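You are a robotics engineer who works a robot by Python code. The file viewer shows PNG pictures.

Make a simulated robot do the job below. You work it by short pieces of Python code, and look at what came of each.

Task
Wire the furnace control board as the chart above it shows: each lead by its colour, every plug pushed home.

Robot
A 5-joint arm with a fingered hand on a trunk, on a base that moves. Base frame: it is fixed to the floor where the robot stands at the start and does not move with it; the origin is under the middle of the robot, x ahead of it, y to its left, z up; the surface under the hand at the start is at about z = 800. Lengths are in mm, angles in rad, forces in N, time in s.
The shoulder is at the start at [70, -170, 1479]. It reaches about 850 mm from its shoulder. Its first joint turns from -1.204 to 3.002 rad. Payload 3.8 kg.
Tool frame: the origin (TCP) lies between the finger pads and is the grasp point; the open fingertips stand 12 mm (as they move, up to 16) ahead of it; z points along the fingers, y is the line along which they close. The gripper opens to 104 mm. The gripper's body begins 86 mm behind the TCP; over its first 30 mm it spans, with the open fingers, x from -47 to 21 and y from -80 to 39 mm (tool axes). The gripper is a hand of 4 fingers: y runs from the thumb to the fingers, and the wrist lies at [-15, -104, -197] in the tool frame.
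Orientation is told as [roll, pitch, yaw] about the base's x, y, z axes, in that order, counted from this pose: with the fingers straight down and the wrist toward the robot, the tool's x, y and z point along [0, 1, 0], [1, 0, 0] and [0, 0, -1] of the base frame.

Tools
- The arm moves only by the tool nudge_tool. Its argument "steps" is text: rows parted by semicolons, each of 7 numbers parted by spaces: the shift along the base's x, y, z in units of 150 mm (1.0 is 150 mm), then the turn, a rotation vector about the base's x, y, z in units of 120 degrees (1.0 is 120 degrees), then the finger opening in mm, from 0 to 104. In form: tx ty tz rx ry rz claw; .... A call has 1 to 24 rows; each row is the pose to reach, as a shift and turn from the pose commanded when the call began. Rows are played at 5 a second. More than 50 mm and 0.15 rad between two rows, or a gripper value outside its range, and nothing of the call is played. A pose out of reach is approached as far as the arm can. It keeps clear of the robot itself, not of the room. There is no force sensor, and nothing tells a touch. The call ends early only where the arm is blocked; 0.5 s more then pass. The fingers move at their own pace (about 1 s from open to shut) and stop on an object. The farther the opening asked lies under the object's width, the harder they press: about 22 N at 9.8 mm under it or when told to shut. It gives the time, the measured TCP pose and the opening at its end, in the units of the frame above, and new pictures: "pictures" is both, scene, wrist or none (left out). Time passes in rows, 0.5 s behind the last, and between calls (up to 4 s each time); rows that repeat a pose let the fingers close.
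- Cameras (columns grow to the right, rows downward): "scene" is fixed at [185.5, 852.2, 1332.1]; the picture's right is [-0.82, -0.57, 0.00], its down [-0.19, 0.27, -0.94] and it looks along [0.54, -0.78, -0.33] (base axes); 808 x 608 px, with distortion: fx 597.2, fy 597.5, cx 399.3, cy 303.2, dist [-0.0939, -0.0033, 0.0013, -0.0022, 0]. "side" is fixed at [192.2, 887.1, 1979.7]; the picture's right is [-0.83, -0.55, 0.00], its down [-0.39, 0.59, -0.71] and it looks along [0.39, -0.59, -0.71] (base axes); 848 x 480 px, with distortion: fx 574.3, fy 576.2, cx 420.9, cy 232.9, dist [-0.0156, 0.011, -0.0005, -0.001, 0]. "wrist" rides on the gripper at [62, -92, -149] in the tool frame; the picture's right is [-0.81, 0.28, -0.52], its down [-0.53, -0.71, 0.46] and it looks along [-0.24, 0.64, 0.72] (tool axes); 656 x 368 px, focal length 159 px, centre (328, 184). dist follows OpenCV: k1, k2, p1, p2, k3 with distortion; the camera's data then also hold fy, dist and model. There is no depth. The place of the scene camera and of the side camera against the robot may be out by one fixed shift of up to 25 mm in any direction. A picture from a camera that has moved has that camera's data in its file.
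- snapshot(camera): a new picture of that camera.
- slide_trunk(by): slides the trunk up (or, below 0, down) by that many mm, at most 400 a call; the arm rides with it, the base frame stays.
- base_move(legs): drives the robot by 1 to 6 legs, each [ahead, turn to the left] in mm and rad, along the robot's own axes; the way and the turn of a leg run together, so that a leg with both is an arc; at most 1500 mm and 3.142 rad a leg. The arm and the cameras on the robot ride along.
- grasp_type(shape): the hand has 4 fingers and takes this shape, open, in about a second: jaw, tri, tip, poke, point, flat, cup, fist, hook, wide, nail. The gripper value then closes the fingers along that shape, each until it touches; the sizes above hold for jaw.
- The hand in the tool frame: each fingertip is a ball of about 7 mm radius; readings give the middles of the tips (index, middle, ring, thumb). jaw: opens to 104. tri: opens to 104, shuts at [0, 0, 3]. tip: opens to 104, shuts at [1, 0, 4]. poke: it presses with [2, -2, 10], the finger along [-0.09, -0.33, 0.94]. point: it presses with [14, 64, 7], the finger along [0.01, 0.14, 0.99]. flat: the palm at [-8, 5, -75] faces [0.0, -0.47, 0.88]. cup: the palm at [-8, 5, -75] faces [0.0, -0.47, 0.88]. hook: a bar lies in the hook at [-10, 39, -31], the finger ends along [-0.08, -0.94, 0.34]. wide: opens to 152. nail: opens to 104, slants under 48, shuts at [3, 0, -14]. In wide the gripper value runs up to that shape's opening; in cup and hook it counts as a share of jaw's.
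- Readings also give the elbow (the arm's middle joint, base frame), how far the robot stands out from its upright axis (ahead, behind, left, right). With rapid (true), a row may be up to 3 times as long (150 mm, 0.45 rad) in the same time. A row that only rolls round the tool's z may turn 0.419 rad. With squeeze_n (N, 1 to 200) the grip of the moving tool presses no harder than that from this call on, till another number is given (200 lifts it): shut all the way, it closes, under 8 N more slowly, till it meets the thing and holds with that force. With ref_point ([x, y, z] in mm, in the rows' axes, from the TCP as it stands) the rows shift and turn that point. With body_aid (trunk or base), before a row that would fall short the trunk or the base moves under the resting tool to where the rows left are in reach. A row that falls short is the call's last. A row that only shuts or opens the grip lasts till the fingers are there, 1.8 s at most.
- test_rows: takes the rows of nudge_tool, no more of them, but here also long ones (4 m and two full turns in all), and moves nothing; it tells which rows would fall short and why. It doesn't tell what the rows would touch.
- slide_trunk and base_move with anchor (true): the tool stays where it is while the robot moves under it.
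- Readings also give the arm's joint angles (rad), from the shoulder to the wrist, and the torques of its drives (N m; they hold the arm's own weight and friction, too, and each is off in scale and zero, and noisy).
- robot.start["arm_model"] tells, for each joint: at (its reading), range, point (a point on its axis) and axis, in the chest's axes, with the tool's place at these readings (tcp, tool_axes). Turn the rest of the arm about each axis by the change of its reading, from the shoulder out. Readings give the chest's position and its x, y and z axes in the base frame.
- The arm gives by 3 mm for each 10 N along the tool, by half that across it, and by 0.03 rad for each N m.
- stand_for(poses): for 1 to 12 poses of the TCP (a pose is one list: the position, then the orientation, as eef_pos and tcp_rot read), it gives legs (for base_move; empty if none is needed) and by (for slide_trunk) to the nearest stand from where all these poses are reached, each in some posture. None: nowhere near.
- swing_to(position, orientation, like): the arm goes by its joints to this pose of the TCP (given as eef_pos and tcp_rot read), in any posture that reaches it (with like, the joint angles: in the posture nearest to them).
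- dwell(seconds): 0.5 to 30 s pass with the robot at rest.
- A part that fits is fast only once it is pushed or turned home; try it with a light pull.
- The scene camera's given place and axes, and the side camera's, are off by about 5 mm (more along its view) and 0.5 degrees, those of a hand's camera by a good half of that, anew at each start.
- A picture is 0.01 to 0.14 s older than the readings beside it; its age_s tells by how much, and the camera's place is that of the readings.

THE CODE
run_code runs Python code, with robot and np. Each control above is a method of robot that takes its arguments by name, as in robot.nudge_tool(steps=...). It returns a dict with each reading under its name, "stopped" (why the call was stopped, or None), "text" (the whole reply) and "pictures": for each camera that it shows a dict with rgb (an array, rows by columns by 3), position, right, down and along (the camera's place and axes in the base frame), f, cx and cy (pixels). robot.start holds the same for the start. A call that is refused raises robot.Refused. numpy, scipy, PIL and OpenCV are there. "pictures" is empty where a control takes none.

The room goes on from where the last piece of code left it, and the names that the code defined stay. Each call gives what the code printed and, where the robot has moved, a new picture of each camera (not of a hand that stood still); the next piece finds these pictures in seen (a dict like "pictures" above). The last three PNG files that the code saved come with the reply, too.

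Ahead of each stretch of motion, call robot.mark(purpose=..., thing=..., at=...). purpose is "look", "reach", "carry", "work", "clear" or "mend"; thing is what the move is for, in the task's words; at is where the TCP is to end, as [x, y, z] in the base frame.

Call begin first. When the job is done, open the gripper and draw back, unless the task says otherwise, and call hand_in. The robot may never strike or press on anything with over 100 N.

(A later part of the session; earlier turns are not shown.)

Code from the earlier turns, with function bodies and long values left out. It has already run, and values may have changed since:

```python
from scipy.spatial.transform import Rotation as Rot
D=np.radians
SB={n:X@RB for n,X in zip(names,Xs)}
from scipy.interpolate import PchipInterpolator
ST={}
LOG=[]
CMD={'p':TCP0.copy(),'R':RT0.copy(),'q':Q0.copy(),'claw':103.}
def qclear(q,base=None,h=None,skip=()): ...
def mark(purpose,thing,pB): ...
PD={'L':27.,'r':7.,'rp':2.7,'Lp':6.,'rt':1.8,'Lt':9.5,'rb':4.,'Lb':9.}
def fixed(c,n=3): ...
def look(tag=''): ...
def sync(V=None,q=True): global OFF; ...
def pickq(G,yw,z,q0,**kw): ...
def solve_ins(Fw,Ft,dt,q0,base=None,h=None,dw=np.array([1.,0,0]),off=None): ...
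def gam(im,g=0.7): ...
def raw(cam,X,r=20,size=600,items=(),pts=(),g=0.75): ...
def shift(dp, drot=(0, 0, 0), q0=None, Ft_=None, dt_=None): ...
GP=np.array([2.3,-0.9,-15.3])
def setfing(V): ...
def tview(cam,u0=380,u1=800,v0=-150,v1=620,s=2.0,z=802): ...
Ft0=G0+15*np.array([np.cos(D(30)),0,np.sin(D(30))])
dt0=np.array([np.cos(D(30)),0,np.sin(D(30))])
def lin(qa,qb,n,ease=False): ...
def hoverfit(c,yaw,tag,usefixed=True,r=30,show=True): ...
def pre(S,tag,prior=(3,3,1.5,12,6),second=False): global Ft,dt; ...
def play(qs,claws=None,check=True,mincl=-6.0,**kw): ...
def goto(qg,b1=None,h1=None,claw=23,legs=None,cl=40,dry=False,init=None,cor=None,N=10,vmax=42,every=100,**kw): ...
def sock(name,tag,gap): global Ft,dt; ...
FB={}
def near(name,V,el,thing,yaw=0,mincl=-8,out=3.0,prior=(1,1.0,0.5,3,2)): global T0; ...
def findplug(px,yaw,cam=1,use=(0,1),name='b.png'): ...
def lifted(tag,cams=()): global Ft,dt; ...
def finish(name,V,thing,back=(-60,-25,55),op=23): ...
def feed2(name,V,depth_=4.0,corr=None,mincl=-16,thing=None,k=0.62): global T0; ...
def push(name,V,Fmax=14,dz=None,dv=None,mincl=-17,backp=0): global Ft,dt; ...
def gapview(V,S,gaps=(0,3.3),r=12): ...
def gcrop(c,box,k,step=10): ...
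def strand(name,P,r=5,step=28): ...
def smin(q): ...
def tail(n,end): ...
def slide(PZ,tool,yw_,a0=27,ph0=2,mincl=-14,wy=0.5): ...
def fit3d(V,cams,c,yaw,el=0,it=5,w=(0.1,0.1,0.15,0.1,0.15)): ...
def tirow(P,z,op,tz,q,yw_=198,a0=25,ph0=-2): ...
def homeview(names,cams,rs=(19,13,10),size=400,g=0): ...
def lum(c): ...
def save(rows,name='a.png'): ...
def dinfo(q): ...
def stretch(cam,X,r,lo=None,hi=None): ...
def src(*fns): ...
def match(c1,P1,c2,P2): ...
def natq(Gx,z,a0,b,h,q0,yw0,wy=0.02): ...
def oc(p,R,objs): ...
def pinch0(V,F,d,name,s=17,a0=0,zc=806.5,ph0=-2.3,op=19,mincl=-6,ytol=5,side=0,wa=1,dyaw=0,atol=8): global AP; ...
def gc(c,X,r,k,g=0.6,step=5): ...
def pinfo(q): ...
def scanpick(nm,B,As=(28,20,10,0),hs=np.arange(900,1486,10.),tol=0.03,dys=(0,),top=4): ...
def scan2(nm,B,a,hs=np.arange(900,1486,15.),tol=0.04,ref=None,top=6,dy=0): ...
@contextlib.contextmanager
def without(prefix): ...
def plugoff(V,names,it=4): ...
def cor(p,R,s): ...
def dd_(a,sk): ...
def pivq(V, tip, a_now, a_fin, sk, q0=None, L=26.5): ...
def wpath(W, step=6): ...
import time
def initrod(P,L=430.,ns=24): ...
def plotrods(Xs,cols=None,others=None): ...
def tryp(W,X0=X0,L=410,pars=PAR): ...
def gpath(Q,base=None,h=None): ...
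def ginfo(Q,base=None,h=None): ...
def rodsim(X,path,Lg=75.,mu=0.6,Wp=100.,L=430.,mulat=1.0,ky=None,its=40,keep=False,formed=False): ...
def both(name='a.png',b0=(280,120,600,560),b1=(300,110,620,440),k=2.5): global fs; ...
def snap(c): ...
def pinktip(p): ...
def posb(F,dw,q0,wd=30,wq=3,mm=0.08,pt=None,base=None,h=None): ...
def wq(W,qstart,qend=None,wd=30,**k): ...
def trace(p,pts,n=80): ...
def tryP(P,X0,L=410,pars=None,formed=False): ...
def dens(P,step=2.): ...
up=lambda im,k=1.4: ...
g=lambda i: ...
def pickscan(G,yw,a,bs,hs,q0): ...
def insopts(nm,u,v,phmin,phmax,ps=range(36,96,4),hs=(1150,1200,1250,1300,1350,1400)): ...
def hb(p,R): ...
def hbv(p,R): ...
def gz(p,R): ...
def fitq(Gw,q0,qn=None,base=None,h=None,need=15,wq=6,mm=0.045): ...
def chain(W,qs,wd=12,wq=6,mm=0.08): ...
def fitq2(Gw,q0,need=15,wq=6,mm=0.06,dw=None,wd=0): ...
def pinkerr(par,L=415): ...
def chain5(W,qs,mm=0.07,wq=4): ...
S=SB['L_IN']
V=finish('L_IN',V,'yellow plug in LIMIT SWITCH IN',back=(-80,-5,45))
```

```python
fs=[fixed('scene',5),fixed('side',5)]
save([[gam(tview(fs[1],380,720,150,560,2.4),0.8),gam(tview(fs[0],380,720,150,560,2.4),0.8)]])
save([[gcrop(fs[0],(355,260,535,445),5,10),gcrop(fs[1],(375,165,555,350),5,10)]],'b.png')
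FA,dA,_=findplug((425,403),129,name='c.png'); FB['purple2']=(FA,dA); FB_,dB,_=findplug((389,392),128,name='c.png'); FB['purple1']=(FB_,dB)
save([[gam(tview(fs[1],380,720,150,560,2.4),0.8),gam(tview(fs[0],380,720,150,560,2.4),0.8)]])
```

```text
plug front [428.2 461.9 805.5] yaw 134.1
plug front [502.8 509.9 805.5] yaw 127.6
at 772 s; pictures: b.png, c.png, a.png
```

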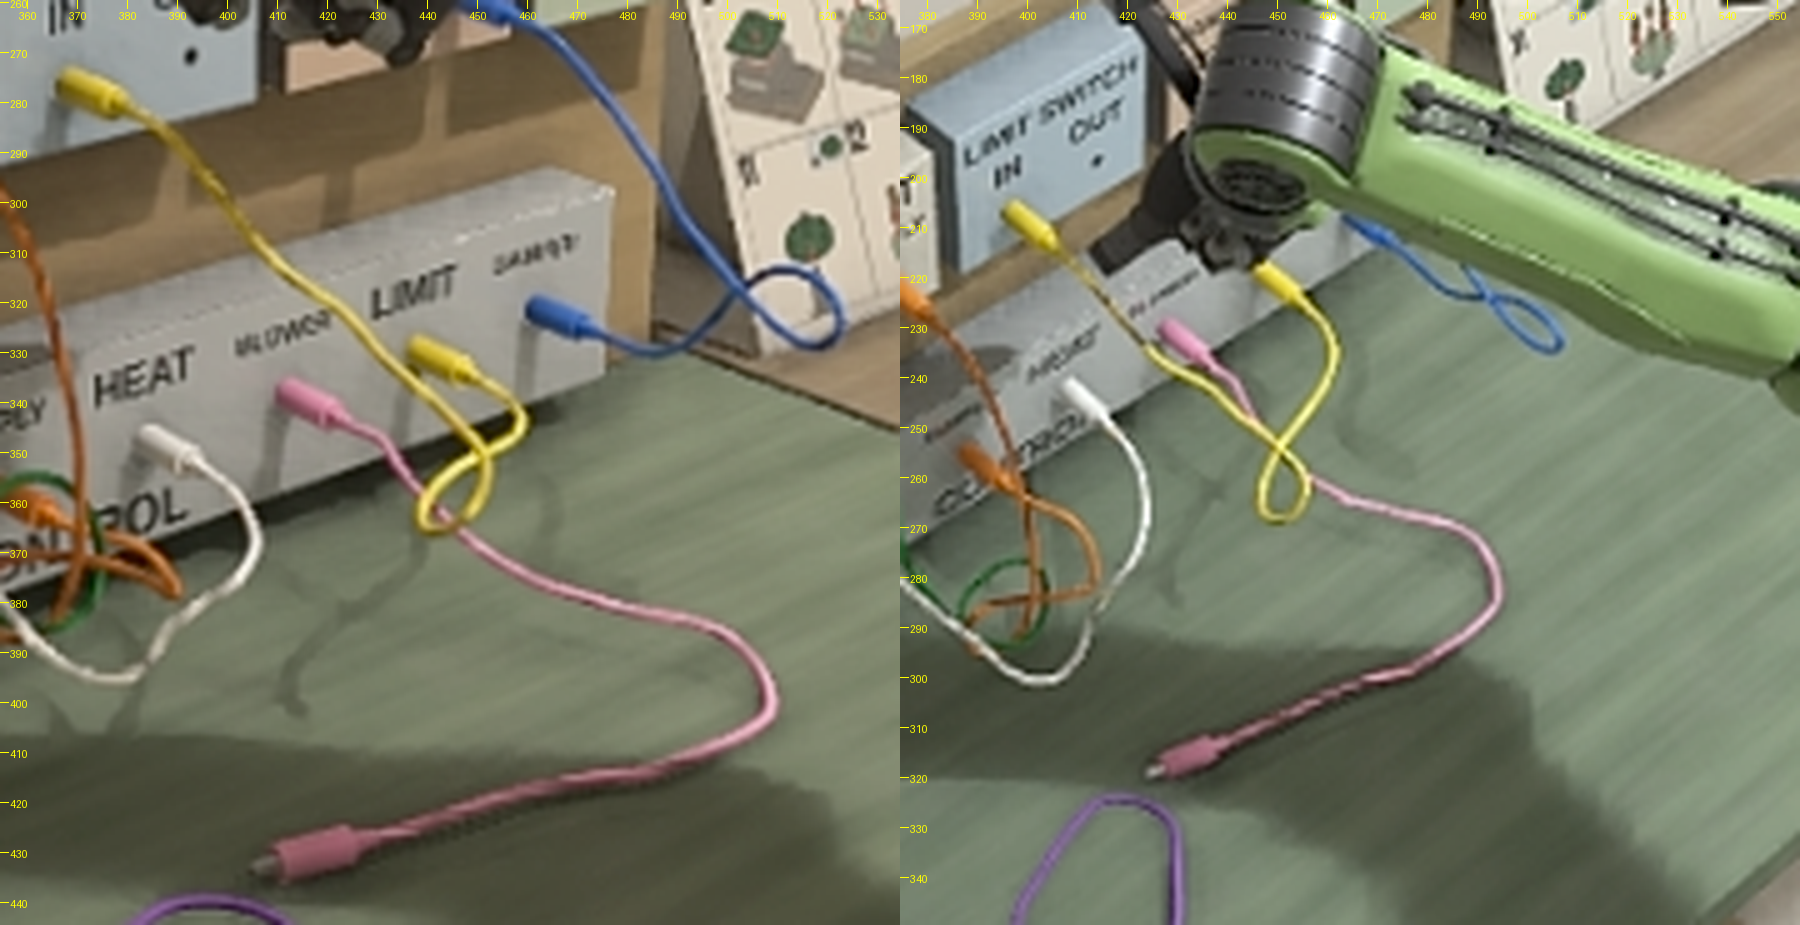

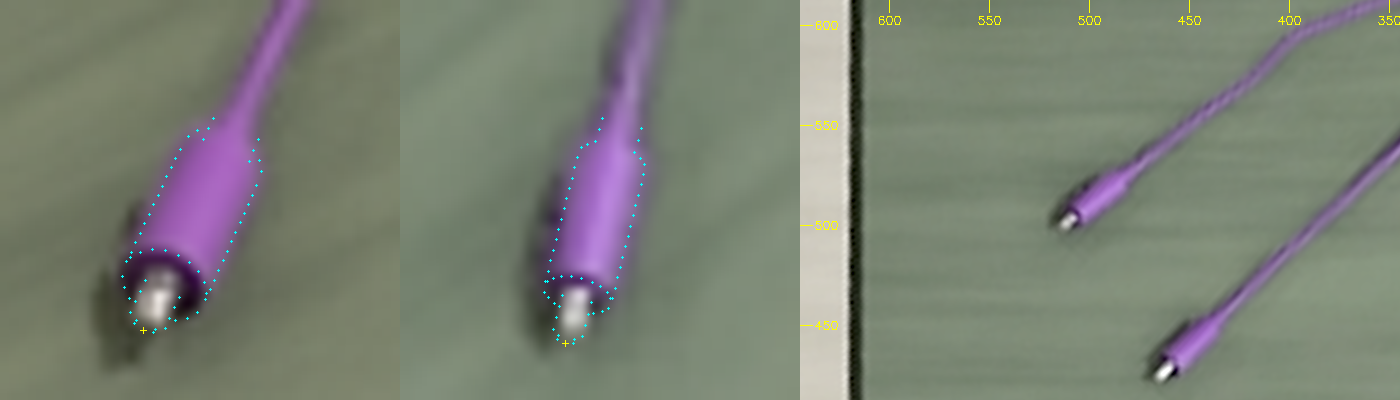

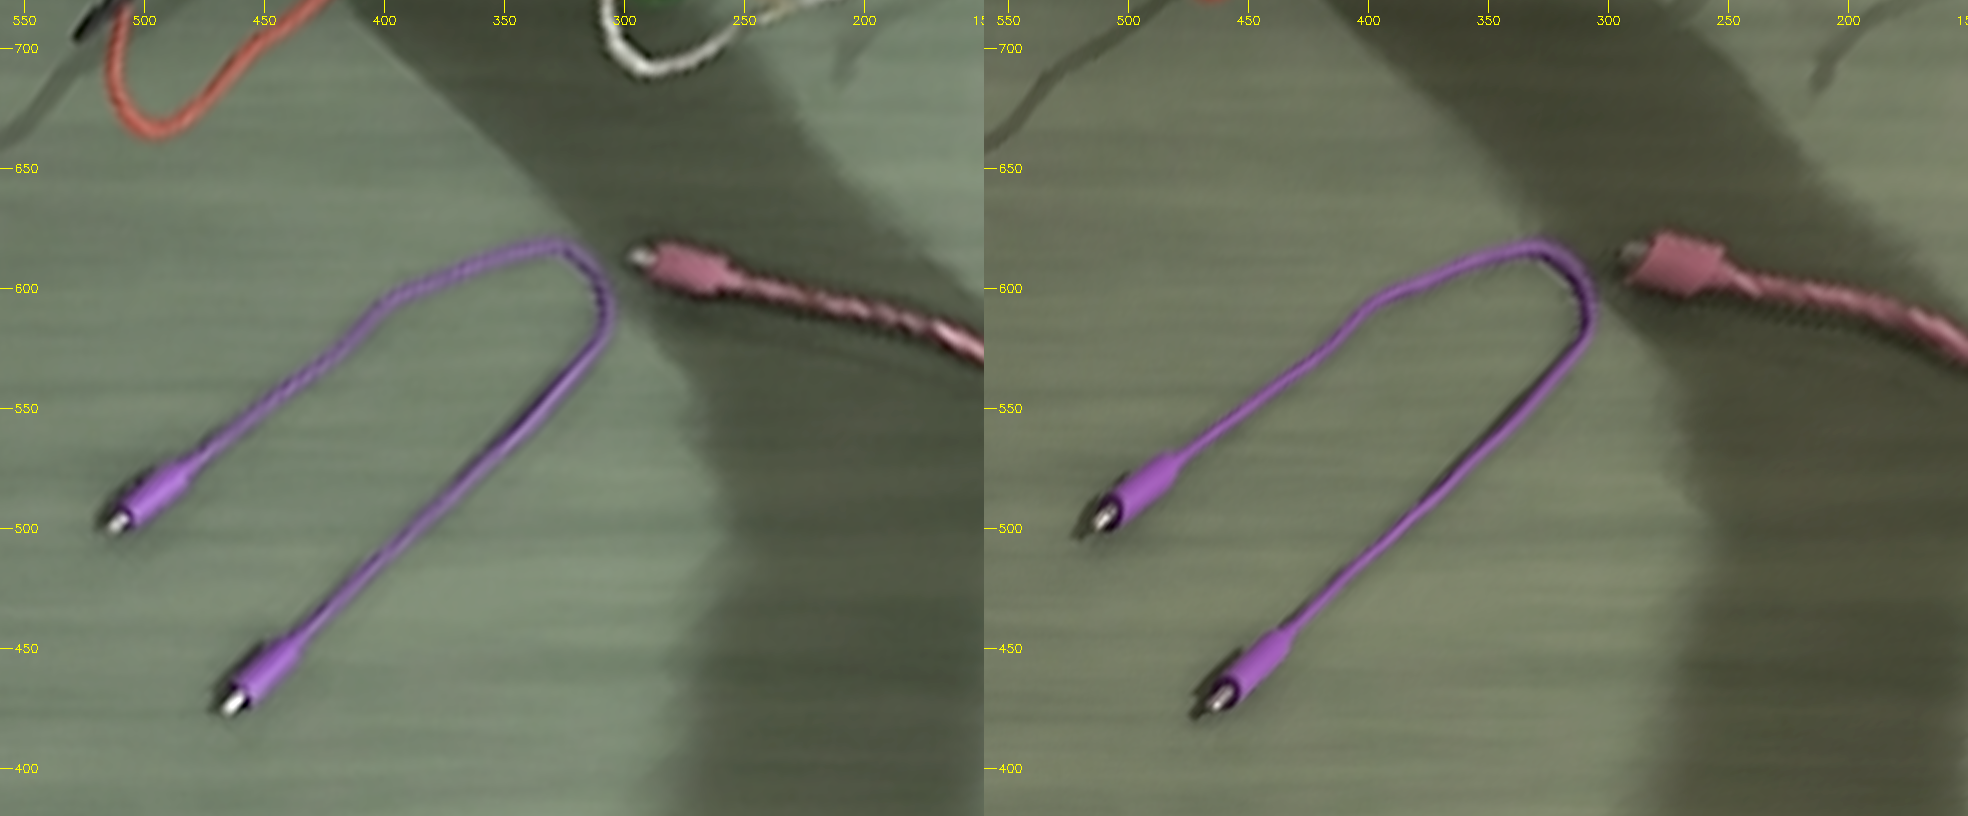

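```python
from scipy.optimize import minimize
PU=dens(np.array([(520,488),(570,422),(597,393),(612,352),(618,327),(606,310),(590,306),(575,311),(500,386),(447,442.)]),1.)
class Der:
    def __init__(s,P,n=18,Lg=80,Wp=200,mem=1.0):
        idx=np.linspace(0,len(P)-1,n+1).astype(int); e=np.diff(P[idx],axis=0); s.l=np.r_[np.linalg.norm(e,axis=1),27.]; a=np.unwrap(np.arctan2(e[:,1],e[:,0])); s.turn=np.r_[0,np.diff(a),0]; s.mem=mem
        s.n=n+1; s.k=Lg**3/s.l[:n].mean(); s.w=np.r_[s.l[:n-1],s.l[n-1]/2+Wp/2,Wp/2]; s.r=np.r_[np.full(n-1,2.),6.3,6.3]; s.Rr=Rot.from_rotvec(np.outer(s.turn*mem,[0,0,1])).as_matrix()
    def fk(s,th,p0,R0):
        E=Rot.from_rotvec(th).as_matrix(); M=s.Rr@E; R=np.empty((s.n,3,3)); A=R0
        for i in range(s.n): A=A@M[i]; R[i]=A
        return p0+np.cumsum(R[:,:,0]*s.l[:,None],0),R
    def solve(s,th,p0,R0,X0=None,N0=None,mu=0.,mulat=1.,walls=True,it=300):
        def f(x):
            t=x.reshape(-1,3); X,R=s.fk(t,p0,R0); g=np.zeros_like(X); g[:,2]=s.w; U=(s.w*X[:,2]).sum()+0.5*s.k*(x@x)
            pen=np.maximum(799.2+s.r-X[:,2],0); U+=20*(pen@pen); g[:,2]-=40*pen
            if walls: pw=np.maximum(X[:,0]-np.where(X[:,2]>830,799,845),0); U+=10*(pw@pw); g[:,0]+=20*pw
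            if mu and X0 is not None:
                dx=(X-X0)[:,:2]; A=np.tile(np.eye(2),(s.n,1,1)); a=(X0[-1]-X0[-2])[:2]; a/=np.linalg.norm(a)+1e-9; A[-2:]=np.outer(a,a)+mulat**2*(np.eye(2)-np.outer(a,a)); Ad=np.einsum('nij,nj->ni',A,dx); nr=np.sqrt((dx*Ad).sum(1)+0.3**2); U+=mu*(N0@nr); g[:,:2]+=(mu*N0/nr)[:,None]*Ad
            Fc=np.cumsum(g[::-1],0)[::-1]; Mc=np.cumsum(np.cross(X,g)[::-1],0)[::-1]; J=np.vstack([p0,X[:-1]]); Mw=Mc-np.cross(J,Fc); Ml=np.einsum('nji,nj->ni',R,Mw)
            an=np.linalg.norm(t,axis=1)[:,None]+1e-9; c1=np.cross(t,Ml); gr=Ml+(1-np.cos(an))/an**2*c1+(an-np.sin(an))/an**3*np.cross(t,c1)
            return U/s.k,(gr.ravel()+s.k*x)/s.k
        x=minimize(f,th.ravel(),jac=True,method='L-BFGS-B',options=dict(maxiter=it,maxcor=30,ftol=1e-13,gtol=1e-5)).x.reshape(-1,3); X,_=s.fk(x,p0,R0); return x,X,40*np.maximum(799.2+s.r-X[:,2],0)
    def run(s,path,mu=0.,mulat=1.,th=None,it=150):
        th=np.outer(s.turn*(1-s.mem),[0,0,1.]) if th is None else th; X=N=None; out=[]
        for p0,R0 in path:
            th,X,N2=s.solve(th,p0,R0,X,N,mu,mulat,it=it); N=N2 if N is None else 0.5*(N+N2); out.append(np.vstack([p0,X,X[-1]+(X[-1]-X[-2])*10/27]))
        s.th=th; return np.array(out)
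def cpath(W,step=15):
    # W: tail position u,v,z, nose yaw, nose elevation, roll phi  -> clamp frames (x along the cable, z = up when lying)
    W=np.array(W,float); s_=np.r_[0,np.cumsum(np.linalg.norm(np.diff(W,axis=0),axis=1)+1e-6)]; P=PchipInterpolator(s_,W)(np.linspace(0,s_[-1],int(s_[-1]/step)+2))
    return [(p[:3],(Rot.from_euler('ZYX',[p[3],-p[4],p[5]],degrees=True)*Rot.from_euler('Z',180,degrees=True)).as_matrix()) for p in P]
OTH=[([(776,116,863),(700,100,830),(615,58,805),(575,85,802),(575,150,802),(612,288,805)],(255,120,200)),([(776,223,1013),(690,130,900),(670,125,860),(720,60,850),(776,44,863)],(220,200,0))]
ims=[]; t=time.time()
for end,P_,W in (('B',PU,lambda ph:[(520,488,803,128,0,0),(520,470,900,110,10,0),(600,330,1000,60,10,ph/2),(776,165,1013,0,0,ph)]),):
    Xs=[]
    for ph in (0,20,35):
        for Lg,Wp,mem in ((70,200,1),(100,200,1),(100,200,0.5)):
            m=Der(P_,Lg=Lg,Wp=Wp,mem=mem); pa=cpath(W(ph),40); o=m.run(pa+[pa[-1]]*3,it=400); X=o[-1]; Xs.append(X); d_=X[-2]-X[-3]; print(end,ph,Lg,mem,X[-2].round(),'yaw %.0f'%np.degrees(np.arctan2(d_[1],d_[0])),'hinge',X[9].round())
    ims.append([plotrods(Xs)])
print(time.time()-t); save(ims)
```

```text
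B 0 70 1 [755. 382. 803.] yaw 84 hinge [731. 148. 815.]
B 0 100 1 [777. 355. 803.] yaw 68 hinge [692. 137. 832.]
B 0 100 0.5 [694. 405. 803.] yaw 88 hinge [689. 172. 832.]
B 20 70 1 [679. 377. 803.] yaw 104 hinge [737. 148. 815.]
B 20 100 1 [710. 369. 803.] yaw 87 hinge [703. 134. 829.]
B 20 100 0.5 [616. 392. 803.] yaw 108 hinge [688. 170. 831.]
B 35 70 1 [624. 354. 803.] yaw 120 hinge [742. 150. 814.]
B 35 100 1 [653. 362. 803.] yaw 104 hinge [712. 135. 826.]
B 35 100 0.5 [561. 364. 803.] yaw 123 hinge [689. 168. 830.]
6.6542582511901855
at 772 s; pictures: a.png
```

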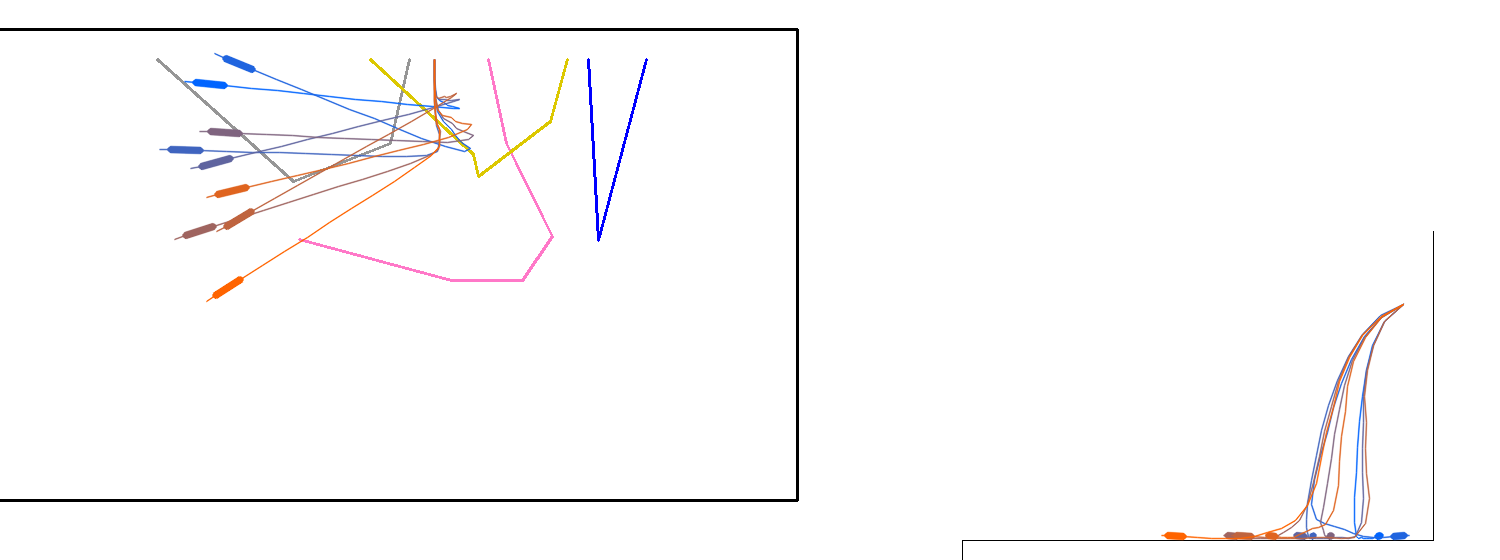

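```python
YP=[(765,223,1013),(742,200,975),(715,165,935),(690,130,900),(665,130,875),(680,150,865),(705,100,860),(730,55,855),(765,44,863)]
try:
    YP=match(fs[0],[(385,285),(398,300),(412,315),(430,330),(448,345),(452,355),(445,365),(439,360),(447,352),(458,347),(455,338)],fs[1],[(406,215),(415,224),(425,236),(440,244),(450,253),(456,260),(455,267),(448,267),(447,261),(452,251),(460,239),(461,231),(456,224)])
except Exception as ex: print(ex)
Fp,dp_,_=findplug((433,315),78,name='b.png'); FB['pink2']=(Fp,dp_); G=Fp-17.5*dp_; yw=np.arctan2(dp_[1],dp_[0]); Ft,dt=Ft0.copy(),dt0.copy()
for h in (1323,1280,1240,1200,1160):
    q,e,er=natq(G,806.2,29,ST['base'],h,[0.0,0.7,1.75,-1.3,1.7],yw); qi,ph,er2=solve_ins(SB['B_COIL']+[7,0,0],Ft0,dt0,np.array([0.8,1.0,0.9,-1.6,2.0]),base=ST['base'],h=h)
    print(h,q.round(2),e,qclear(q,ST['base'],h),'| ins',qi.round(2),ph,er2,qclear(qi,ST['base'],h),'%.2f'%smin(qi))
```

```text
(385, 285) [409. 218.] [ 756.  222. 1009.] [0.3, 0.2]
(398, 300) [418. 228.] [732. 212. 985.] [0.2, 0.2]
(412, 315) [428. 238.] [708. 200. 960.] [0.4, 0.3]
(430, 330) [442. 245.] [686. 175. 933.] [0.5, 0.3]
(448, 345) [453. 267.] [610. 207. 938.] [0.0, 0.0]
(452, 355) [456. 261.] [648. 158. 892.] [0.0, 0.0]
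(445, 365) [451. 267.] [652. 170. 875.] [0.1, 0.1]
(439, 360) [447. 262.] [669. 168. 878.] [0.2, 0.2]
(447, 352) [453. 250.] [696. 121. 871.] [0.1, 0.1]
(458, 347) [461. 232.] [752.  32. 837.] [0.0, 0.0]
(455, 338) [458. 242.] [690. 107. 897.] [0.1, 0.1]
plug front [610.3 289.8 805.5] yaw 74.9
1323 [ 0.11  0.47  1.26 -0.69  1.4 ] [29.   6.6 -1.5] ((1.5, 15, 'table'), 180) | ins [ 0.41  1.02  0.9  -1.47  2.17] -6.1 0.0 ((2.4, 0, 'upper'), 263) 0.35
1280 [ 0.09  0.52  1.44 -0.87  1.46] [29.   3.8 -1.5] ((1.5, 15, 'table'), 188) | ins [ 0.42  1.06  0.98 -1.57  2.12] -8.3 0.0 ((2.4, 0, 'upper'), 270) 0.39
1240 [ 0.09  0.55  1.57 -1.03  1.52] [29.   0.6 -1.5] ((1.5, 15, 'table'), 197) | ins [ 0.46  1.1   1.04 -1.65  2.07] -9.4 0.0 ((2.4, 0, 'upper'), 276) 0.41
1200 [ 0.11  0.58  1.68 -1.19  1.56] [29.  -3.  -1.5] ((1.5, 15, 'table'), 204) | ins [ 0.51  1.14  1.08 -1.71  2.  ] -9.5 0.0 ((2.4, 0, 'upper'), 282) 0.43
1160 [ 0.15  0.6   1.77 -1.36  1.6 ] [29.  -6.7 -1.5] ((1.5, 15, 'table'), 205) | ins [ 0.6   1.17  1.1  -1.76  1.93] -7.9 0.0 ((2.4, 0, 'upper'), 286) 0.45
at 772 s; pictures: b.png
```

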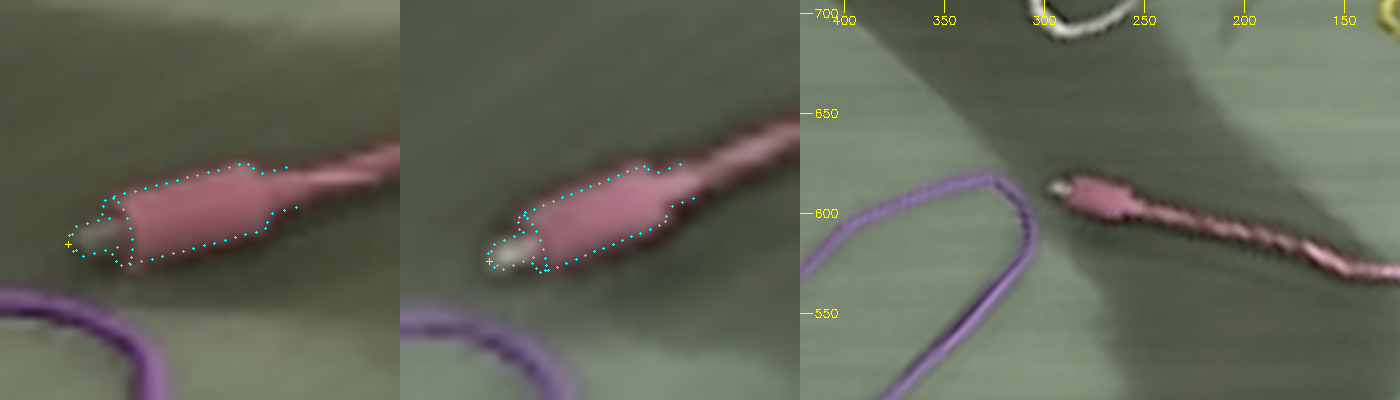

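```python
YP=np.array([(765,223,1013),(756,222,1009),(732,212,985),(708,200,960),(686,175,933),(660,155,905),(648,158,892),(652,170,875),(669,168,878),(696,121,871),(725,70,858),(765,44,863)],float); strand('yellow',YP,4,20)
sync(V); Gt=GP.copy()
qb,e,er=pickq(G,yw,806.2,np.array([0.11,0.47,1.26,-0.69,1.4]),a0=28,wa=2,wy=1.5,ph0=-2); print(qb.round(2),e,qclear(qb))
left=np.array([-dp_[1],dp_[0],0]); qh,e,er=pickq(G+12*left-3*dp_,yw,806.2+34,qb,a0=28,wa=2,wy=0.5,ph0=-2); print(qh.round(2),e,qclear(qh))
rows=goto(qh,dry=True,N=8,cl=35,every=2,vmax=36)
```

```text
[ 0.12  0.47  1.26 -0.71  1.4 ] [28.7  5.8 -0.9] ((0.5, 15, 'table'), 181)
[ 0.06  0.5   1.44 -0.84  1.42] [28.1  6.3 -1.9] ((16.4, 2, 'white#13'), 182)
0 [ 0.62  0.65  1.39 -1.83  2.21] tcp [ 707.  228. 1041.] yaw 14 el 1 elbow [ 395.   63. 1119.] cl 45 self 212
2 [ 0.5   0.62  1.51 -1.72  2.08] tcp [ 684.  255. 1018.] yaw 28 el 3 elbow [ 376.   50. 1094.] cl 35 self 204
4 [ 0.36  0.6   1.61 -1.58  1.94] tcp [657. 268. 984.] yaw 42 el 3 elbow [ 353.   27. 1071.] cl 36 self 200
6 [ 0.22  0.58  1.67 -1.41  1.79] tcp [628. 271. 943.] yaw 55 el 2 elbow [ 329.   -2. 1053.] cl 43 self 201
8 [ 0.08  0.55  1.66 -1.19  1.63] tcp [597. 272. 891.] yaw 69 el -1 elbow [ 301.  -27. 1038.] cl 43 self 198
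10 [ 0.05  0.5   1.51 -0.91  1.46] tcp [588. 278. 834.] yaw 80 el -2 elbow [ 284.  -26. 1027.] cl 25 self 180
rows 12 min clear 16.4 self 180 marg 0.18
at 772 s; pictures: none, as the robot has not moved
```

```python
mark('reach','second pink plug',G+[0,0,-12]); play(rows)
V,F,d=hoverfit(Fp-13.75*dp_,yw,'hover pink2',r=30)
```

```text
t 775.2 stop None | tcp [598.4 280.9 824.3] meas-cmd [ 1.8  2.7 -0.2] [-0.001  0.001 -0.   ] open 22.4 | base [-55.   70.7  55.2] h 1322.7 | q [ 0.079  0.496  1.421 -0.831  1.412] dq [ 0.016 -0.006 -0.022  0.01  -0.01 ]
view 0 holes rms 0.00 dx [0. 0. 0. 0. 0. 0.] tcp [597.9 280.4 823.5] vs reading [-0.5 -0.5 -0.8]
plug front [609.8 288.1 805.5] yaw 75.8 moved [-0.3 -1.7  0.2]
at 775 s; pictures: scene, wrist, side, a.png
```

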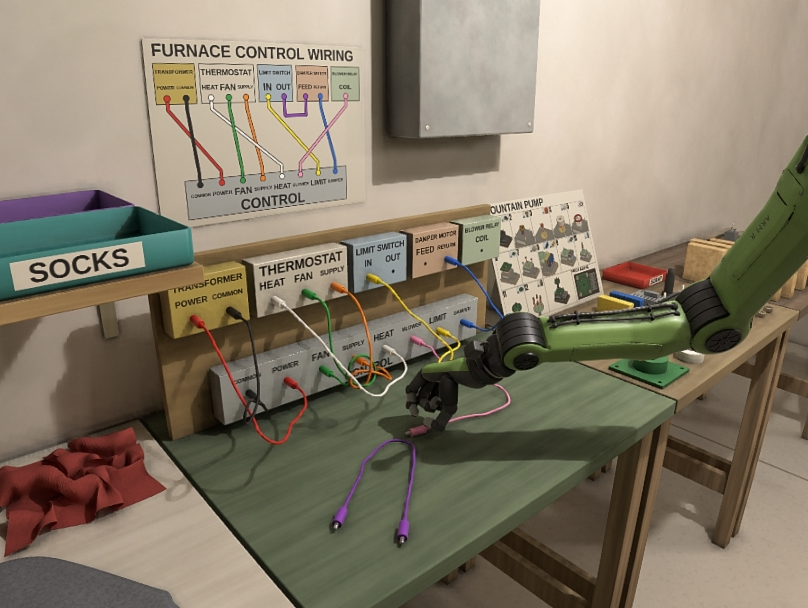

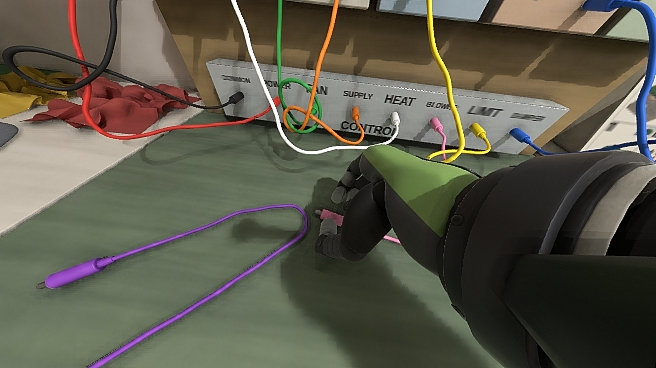

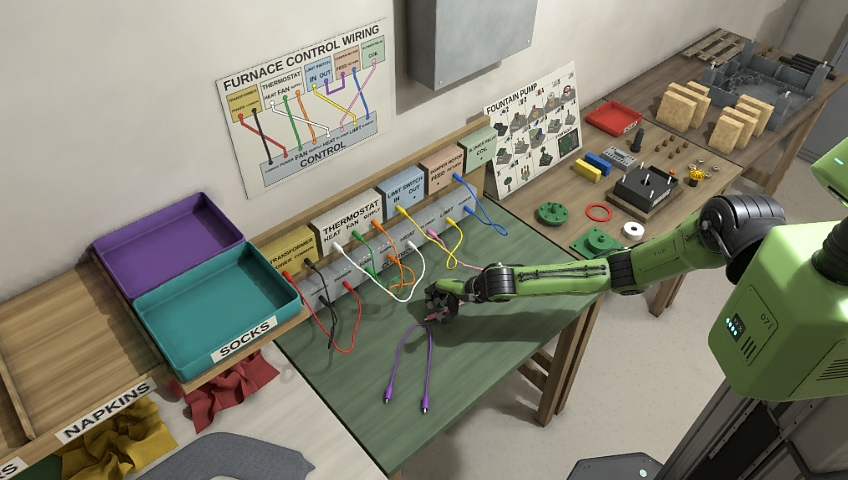

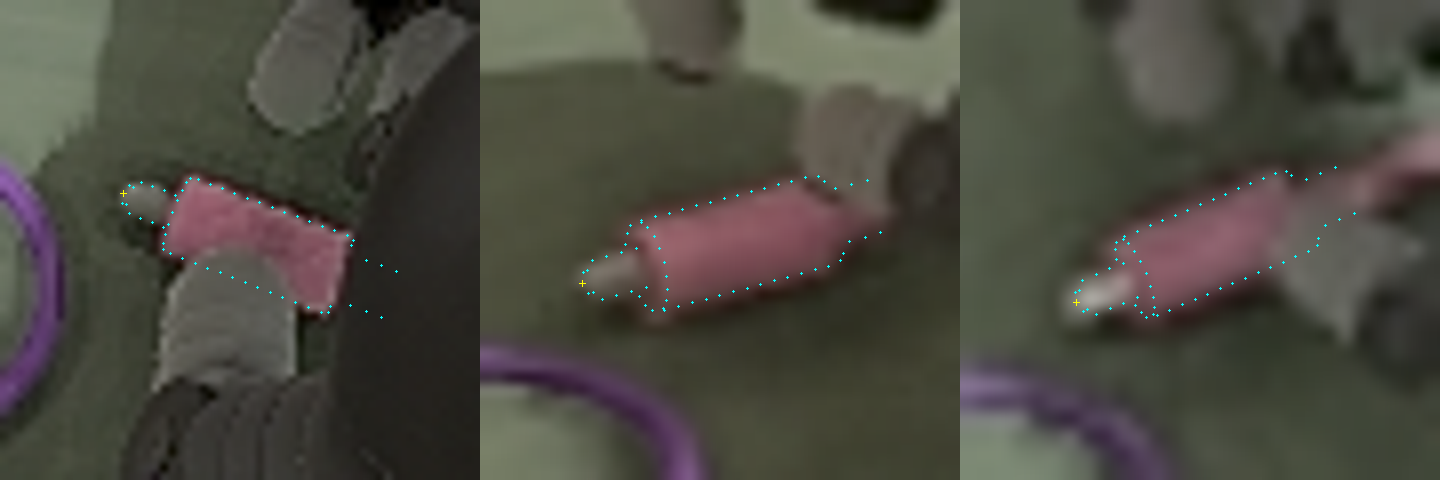

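```python
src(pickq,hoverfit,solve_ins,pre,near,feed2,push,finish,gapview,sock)
yw=np.arctan2(d[1],d[0]); G=F-17.5*d
print(pickq(G,yw,806,CMD['q'],a0=28,ph0=-2,wa=1,wy=1.5))
both()
```

```text
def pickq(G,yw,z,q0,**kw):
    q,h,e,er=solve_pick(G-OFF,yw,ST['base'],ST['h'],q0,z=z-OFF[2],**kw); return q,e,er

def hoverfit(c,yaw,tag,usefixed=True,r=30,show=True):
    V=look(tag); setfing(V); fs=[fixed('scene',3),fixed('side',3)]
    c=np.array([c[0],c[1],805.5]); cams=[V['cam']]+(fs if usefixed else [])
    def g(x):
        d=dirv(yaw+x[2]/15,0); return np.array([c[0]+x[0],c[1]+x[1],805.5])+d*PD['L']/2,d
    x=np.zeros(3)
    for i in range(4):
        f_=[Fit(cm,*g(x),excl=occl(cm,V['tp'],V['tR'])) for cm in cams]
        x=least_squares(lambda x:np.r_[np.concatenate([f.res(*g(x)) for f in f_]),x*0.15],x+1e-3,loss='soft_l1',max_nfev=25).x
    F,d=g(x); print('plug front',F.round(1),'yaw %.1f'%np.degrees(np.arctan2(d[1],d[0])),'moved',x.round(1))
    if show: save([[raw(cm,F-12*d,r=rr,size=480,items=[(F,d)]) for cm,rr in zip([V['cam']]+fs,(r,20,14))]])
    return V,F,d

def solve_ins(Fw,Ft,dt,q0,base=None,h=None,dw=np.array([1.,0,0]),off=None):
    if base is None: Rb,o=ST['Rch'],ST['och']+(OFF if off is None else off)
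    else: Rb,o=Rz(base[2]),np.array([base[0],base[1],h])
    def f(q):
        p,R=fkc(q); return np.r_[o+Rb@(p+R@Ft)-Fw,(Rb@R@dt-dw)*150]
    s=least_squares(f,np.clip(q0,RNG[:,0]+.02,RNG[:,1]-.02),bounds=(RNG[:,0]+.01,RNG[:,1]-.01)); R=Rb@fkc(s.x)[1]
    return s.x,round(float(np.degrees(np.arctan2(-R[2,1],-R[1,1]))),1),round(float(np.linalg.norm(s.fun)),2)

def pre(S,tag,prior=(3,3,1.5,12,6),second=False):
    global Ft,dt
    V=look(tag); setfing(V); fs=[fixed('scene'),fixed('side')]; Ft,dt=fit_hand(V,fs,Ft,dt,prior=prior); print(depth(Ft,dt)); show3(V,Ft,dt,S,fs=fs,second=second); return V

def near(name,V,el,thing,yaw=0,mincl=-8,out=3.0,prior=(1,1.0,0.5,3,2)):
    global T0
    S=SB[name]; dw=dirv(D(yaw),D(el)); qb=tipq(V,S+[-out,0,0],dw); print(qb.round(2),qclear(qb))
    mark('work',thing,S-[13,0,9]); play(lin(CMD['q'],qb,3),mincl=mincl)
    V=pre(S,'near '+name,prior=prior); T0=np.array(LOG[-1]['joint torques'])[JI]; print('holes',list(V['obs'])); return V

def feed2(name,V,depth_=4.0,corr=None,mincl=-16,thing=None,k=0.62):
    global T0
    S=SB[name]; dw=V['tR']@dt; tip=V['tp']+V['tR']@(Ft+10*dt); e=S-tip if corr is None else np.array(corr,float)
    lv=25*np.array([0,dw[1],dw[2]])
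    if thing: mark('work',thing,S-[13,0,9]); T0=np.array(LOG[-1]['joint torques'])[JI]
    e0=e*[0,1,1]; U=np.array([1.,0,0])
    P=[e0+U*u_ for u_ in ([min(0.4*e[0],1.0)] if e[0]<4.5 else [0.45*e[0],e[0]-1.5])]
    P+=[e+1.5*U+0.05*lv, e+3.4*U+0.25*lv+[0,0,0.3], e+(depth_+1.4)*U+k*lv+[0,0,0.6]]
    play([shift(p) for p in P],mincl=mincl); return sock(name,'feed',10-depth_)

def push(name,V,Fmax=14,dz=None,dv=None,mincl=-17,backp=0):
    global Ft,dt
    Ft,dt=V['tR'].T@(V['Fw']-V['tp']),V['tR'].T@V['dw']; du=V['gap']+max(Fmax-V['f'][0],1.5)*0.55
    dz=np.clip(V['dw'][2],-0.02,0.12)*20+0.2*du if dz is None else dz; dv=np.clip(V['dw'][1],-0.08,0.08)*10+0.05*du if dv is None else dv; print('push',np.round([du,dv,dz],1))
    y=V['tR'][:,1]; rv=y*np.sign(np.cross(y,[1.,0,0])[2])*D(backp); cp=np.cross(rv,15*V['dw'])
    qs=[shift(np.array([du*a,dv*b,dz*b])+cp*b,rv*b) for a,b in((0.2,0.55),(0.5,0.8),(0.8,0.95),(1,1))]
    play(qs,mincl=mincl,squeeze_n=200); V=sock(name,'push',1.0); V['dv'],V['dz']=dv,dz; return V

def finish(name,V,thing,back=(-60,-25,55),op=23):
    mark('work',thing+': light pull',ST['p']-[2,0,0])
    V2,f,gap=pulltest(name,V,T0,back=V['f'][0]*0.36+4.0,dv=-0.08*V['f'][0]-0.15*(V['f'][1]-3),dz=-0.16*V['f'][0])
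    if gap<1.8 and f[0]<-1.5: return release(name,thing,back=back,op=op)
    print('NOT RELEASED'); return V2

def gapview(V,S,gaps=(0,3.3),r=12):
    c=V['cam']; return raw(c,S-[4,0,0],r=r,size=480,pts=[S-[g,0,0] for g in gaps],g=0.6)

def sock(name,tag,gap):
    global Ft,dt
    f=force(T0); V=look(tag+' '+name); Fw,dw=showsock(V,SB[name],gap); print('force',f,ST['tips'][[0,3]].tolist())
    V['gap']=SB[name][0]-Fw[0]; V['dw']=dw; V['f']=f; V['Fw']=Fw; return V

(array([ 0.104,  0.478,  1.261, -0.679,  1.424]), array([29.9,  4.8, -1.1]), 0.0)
at 775 s; pictures: a.png
```

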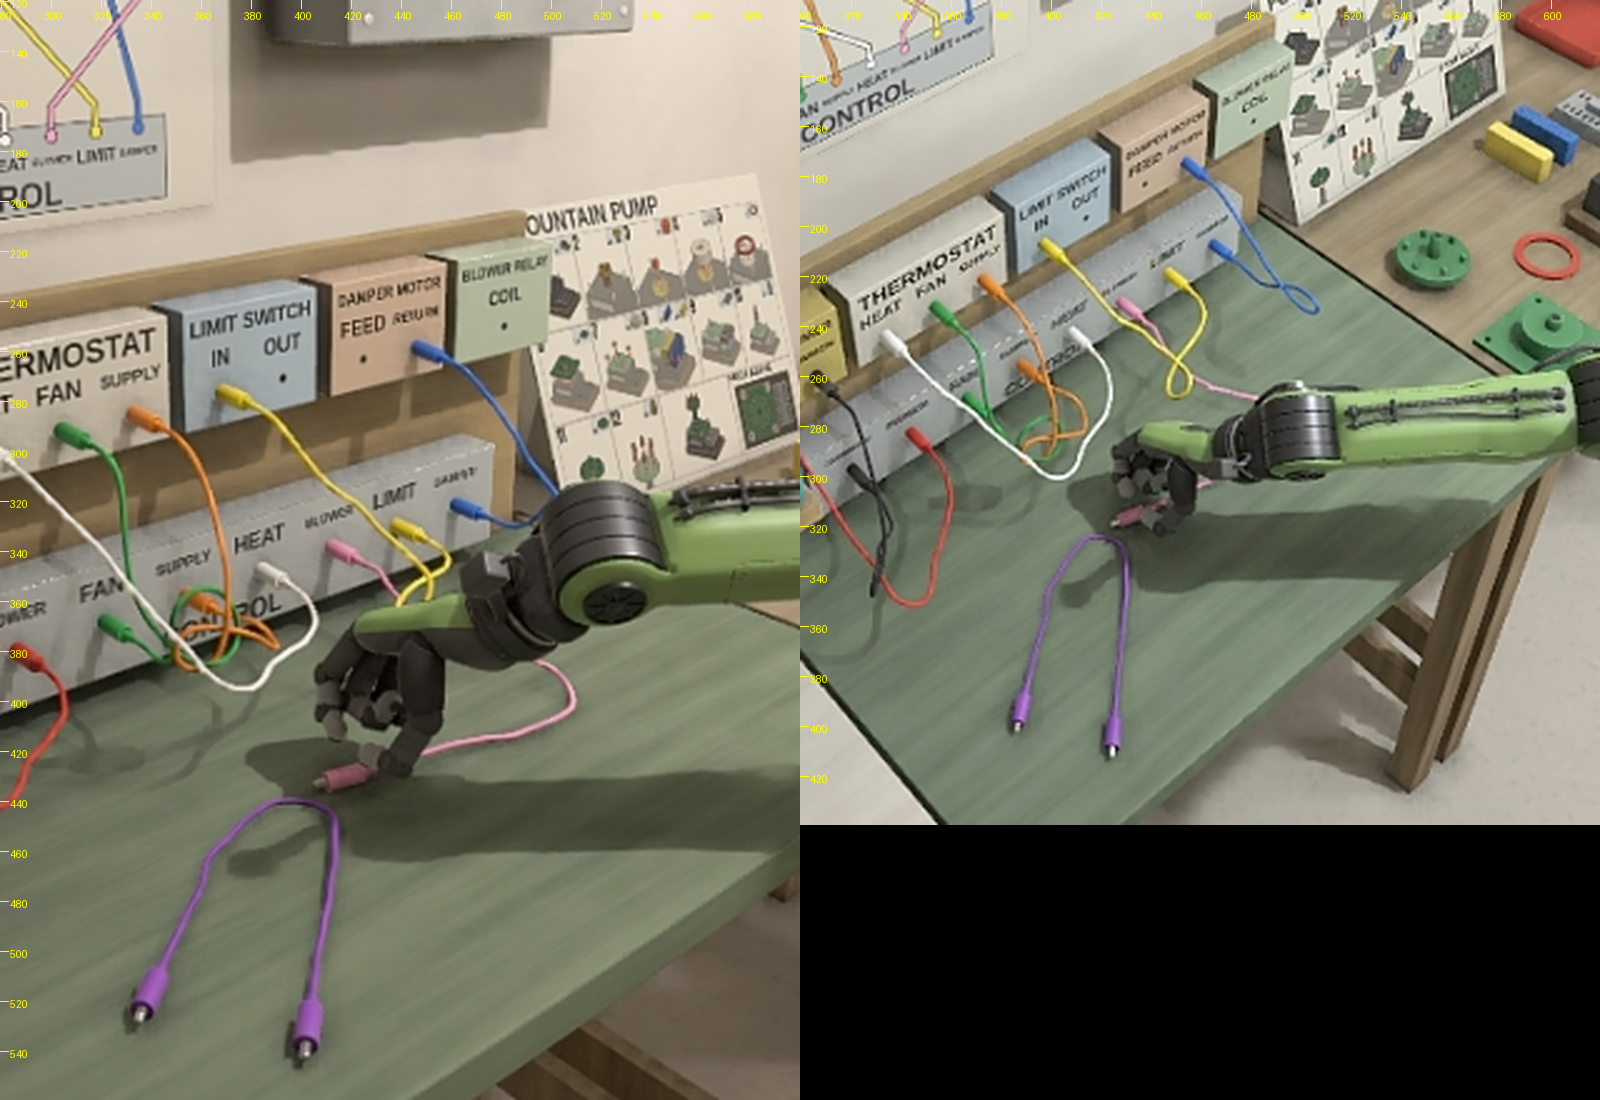

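```python
G=pinch0(V,F,d,'second pink plug',s=17.5,a0=28,zc=806,op=22,ph0=-2,ytol=8)
print(ST['tips'].round(1), LOG[-1].get('opening'), CMD['q'].round(3))
V2=look('pink2 closed'); setfing(V2)
T=V2['tp']+V2['tips'][[0,3]]@V2['tR'].T
fs=[fixed('scene',3),fixed('side',3)]
save([[raw(c,T.mean(0),r=r_,size=480,items=[(F,d)]) for c,r_ in zip([V2['cam']]+fs,(30,20,14))]])
```

```text
pick [ 0.11  0.48  1.26 -0.68  1.42] [30.   4.8 -1.1] 0.0 ((0.2, 15, 'table'), 180)
t 777.0 stop None | tcp [604.8 276.6 794.4] meas-cmd [-4.3 -0.3  1.7] [-0.002 -0.001 -0.003] open 22.7 | base [-55.3  69.6  55.2] h 1323.8 | q [ 0.099  0.478  1.279 -0.695  1.426] dq [-0.009  0.002  0.02  -0.014  0.004]
tips z [806.6 807.7]
t 778.8 stop None | tcp [607.3 276.7 793.6] meas-cmd [-1.8 -0.7  1.1] [ 0.001  0.002 -0.001] open 8.0 | base [-55.1  70.2  55.2] h 1323.8 | q [ 0.098  0.478  1.278 -0.691  1.429] dq [-0.01   0.002  0.019 -0.01   0.007]
tips [[3.6, 9.6, -13.8], [4.1, -12.6, -15.2]]
[[  3.6   9.6 -13.8]
 [ -8.3  -3.1 -53.7]
 [-24.8  -7.9 -61.7]
 [  4.1 -12.6 -15.2]] 8.0 [ 0.108  0.476  1.259 -0.681  1.422]
view 0 holes rms 0.00 dx [0. 0. 0. 0. 0. 0.] tcp [605.  277.4 794. ] vs reading [-2.3  0.8  0.4]
at 779 s; pictures: scene, wrist, side, a.png
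```

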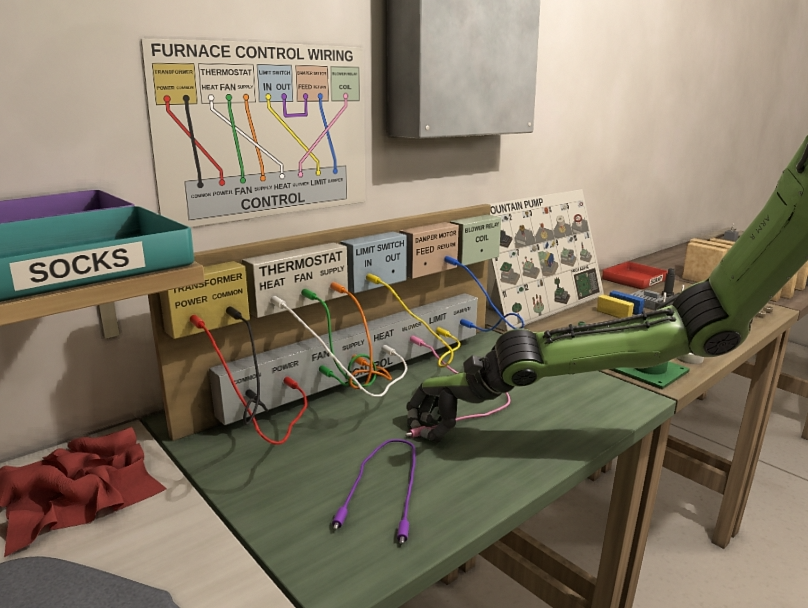

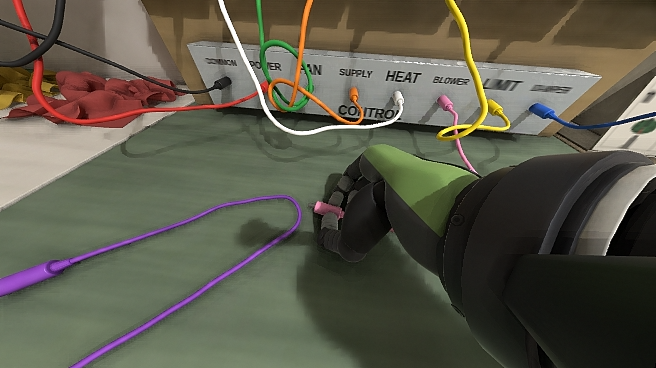

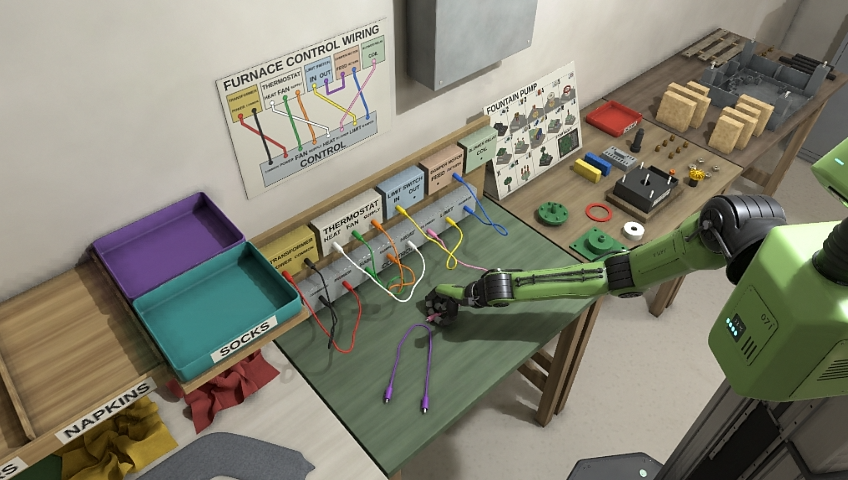

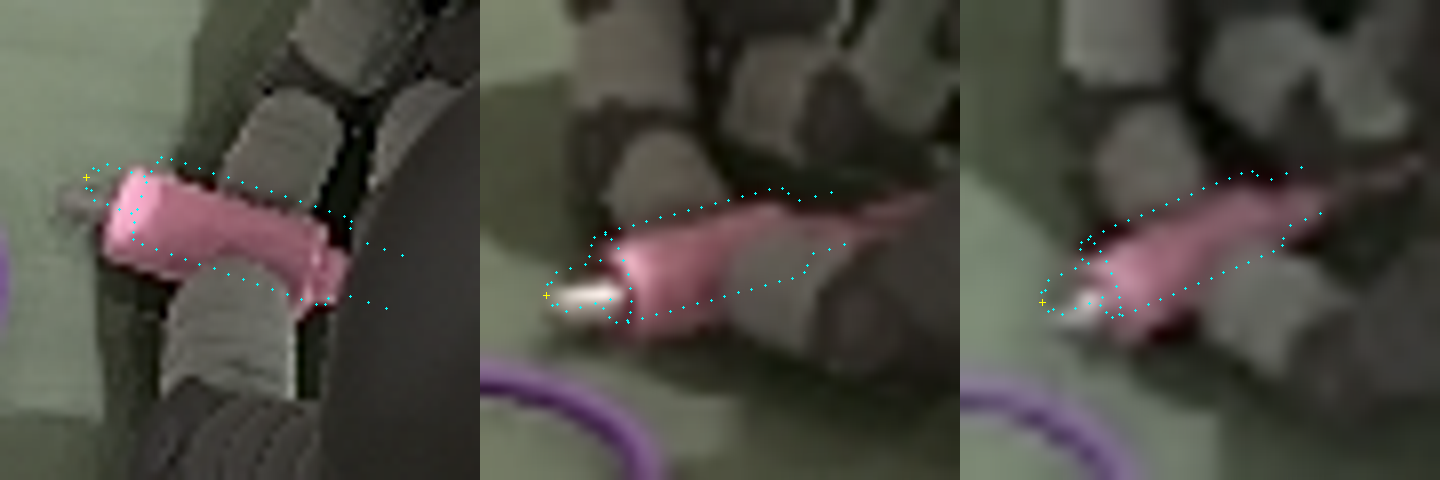

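```python
print([k for k in LOG[-1].keys()])
ops=[]
for i,L in enumerate(LOG):
    o=L.get('opening',L.get('gripper',None))
    if o is None:
        for k in L:
            if 'open' in k or 'grip' in k or 'claw' in k: o=L[k]
    ops.append(o)
out=[]
for i in range(1,len(ops)):
    try:
        if float(ops[i-1])>15 and float(ops[i])<15: out.append((i,float(ops[i]),float(ops[min(i+1,len(ops)-1)])))
    except Exception as e: pass
print(out)
print(PD)
```

```text
['stopped', 'clock', 'eef_pos', 'tcp_rot', 'opening', 'shape', 'fingertips', 'joint angles', 'joint torques', 'elbow', "joints allow a turn about the tool's z of", 'trunk travel left (down, up)', 'robot x, y, heading', 'stands out', 'chest position', 'chest axes']
[(8, 14.3, 6.3), (15, 9.3, 9.0), (35, 8.1, 8.0), (46, 9.1, 8.9), (61, 14.3, 7.9), (82, 8.8, 7.3), (96, 8.9, 8.2), (106, 7.9, 7.8), (119, 9.9, 7.8), (133, 8.7, 8.0), (150, 7.7, 7.2), (171, 8.4, 7.7), (184, 8.6, 6.7), (197, 8.7, 7.7), (212, 11.6, 5.5), (228, 11.8, 9.1), (249, 8.7, 8.1), (264, 8.9, 21.7), (266, 8.0, 7.2), (278, 8.8, 9.8), (289, 8.0, 8.0)]
{'L': 27.5, 'r': 6.25, 'rp': 2.7, 'Lp': 7.6, 'rt': 1.5, 'Lt': 9.8, 'rb': 3.7, 'Lb': 9.0, 'rb1': 2.5}
at 779 s; pictures: none, as the robot has not moved
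```

```python
qb=CMD['q'].copy(); yw=np.arctan2(d[1],d[0])
ql,e2,er=pickq(G,yw+D(4.8),806+28,qb,a0=30,ph0=-1.1,wa=2,wy=1,wp=1); print(ql.round(2),e2,er)
mark('carry','second pink plug',G+[0,0,28]); play(lin(qb,ql,4),squeeze_n=5)
V=lifted('pink2 lifted',cams=(0,1)); print(ST['tips'][[0,3]], Ft,dt)
```

```text
[ 0.09  0.5   1.37 -0.77  1.45] [30.  -0.5 -1.9] 0.0
t 780.1 stop None | tcp [606.8 277.1 818.2] meas-cmd [-2.4 -1.3 -0.7] [-0.001  0.001 -0.002] open 7.6 | base [-55.4  70.7  55.2] h 1323.5 | q [ 0.08   0.503  1.381 -0.777  1.449] dq [-0.006 -0.001  0.011 -0.006  0.002]
view 0 holes rms 0.00 dx [0. 0. 0. 0. 0. 0.] tcp [605.5 277.6 818.9] vs reading [-1.2  0.5  0.7]
in hand: moved [ 2.2 -1.4 -3.3 10.7  8.6] sd [0.2 0.5 0.3 1.8 1.3] | s=-15 pt [  7.1  -4.5 -15.1] tilt 40.6 skew 8.4
pinch at s=-16.7, plug axis -4.0 mm beyond the tips
[[  3.4   9.6 -12.5]
 [  2.5 -13.3 -14.5]] [18.4   -2.351 -5.49 ] [0.752 0.146 0.643]
at 780 s; pictures: scene, wrist, side, a.png
```

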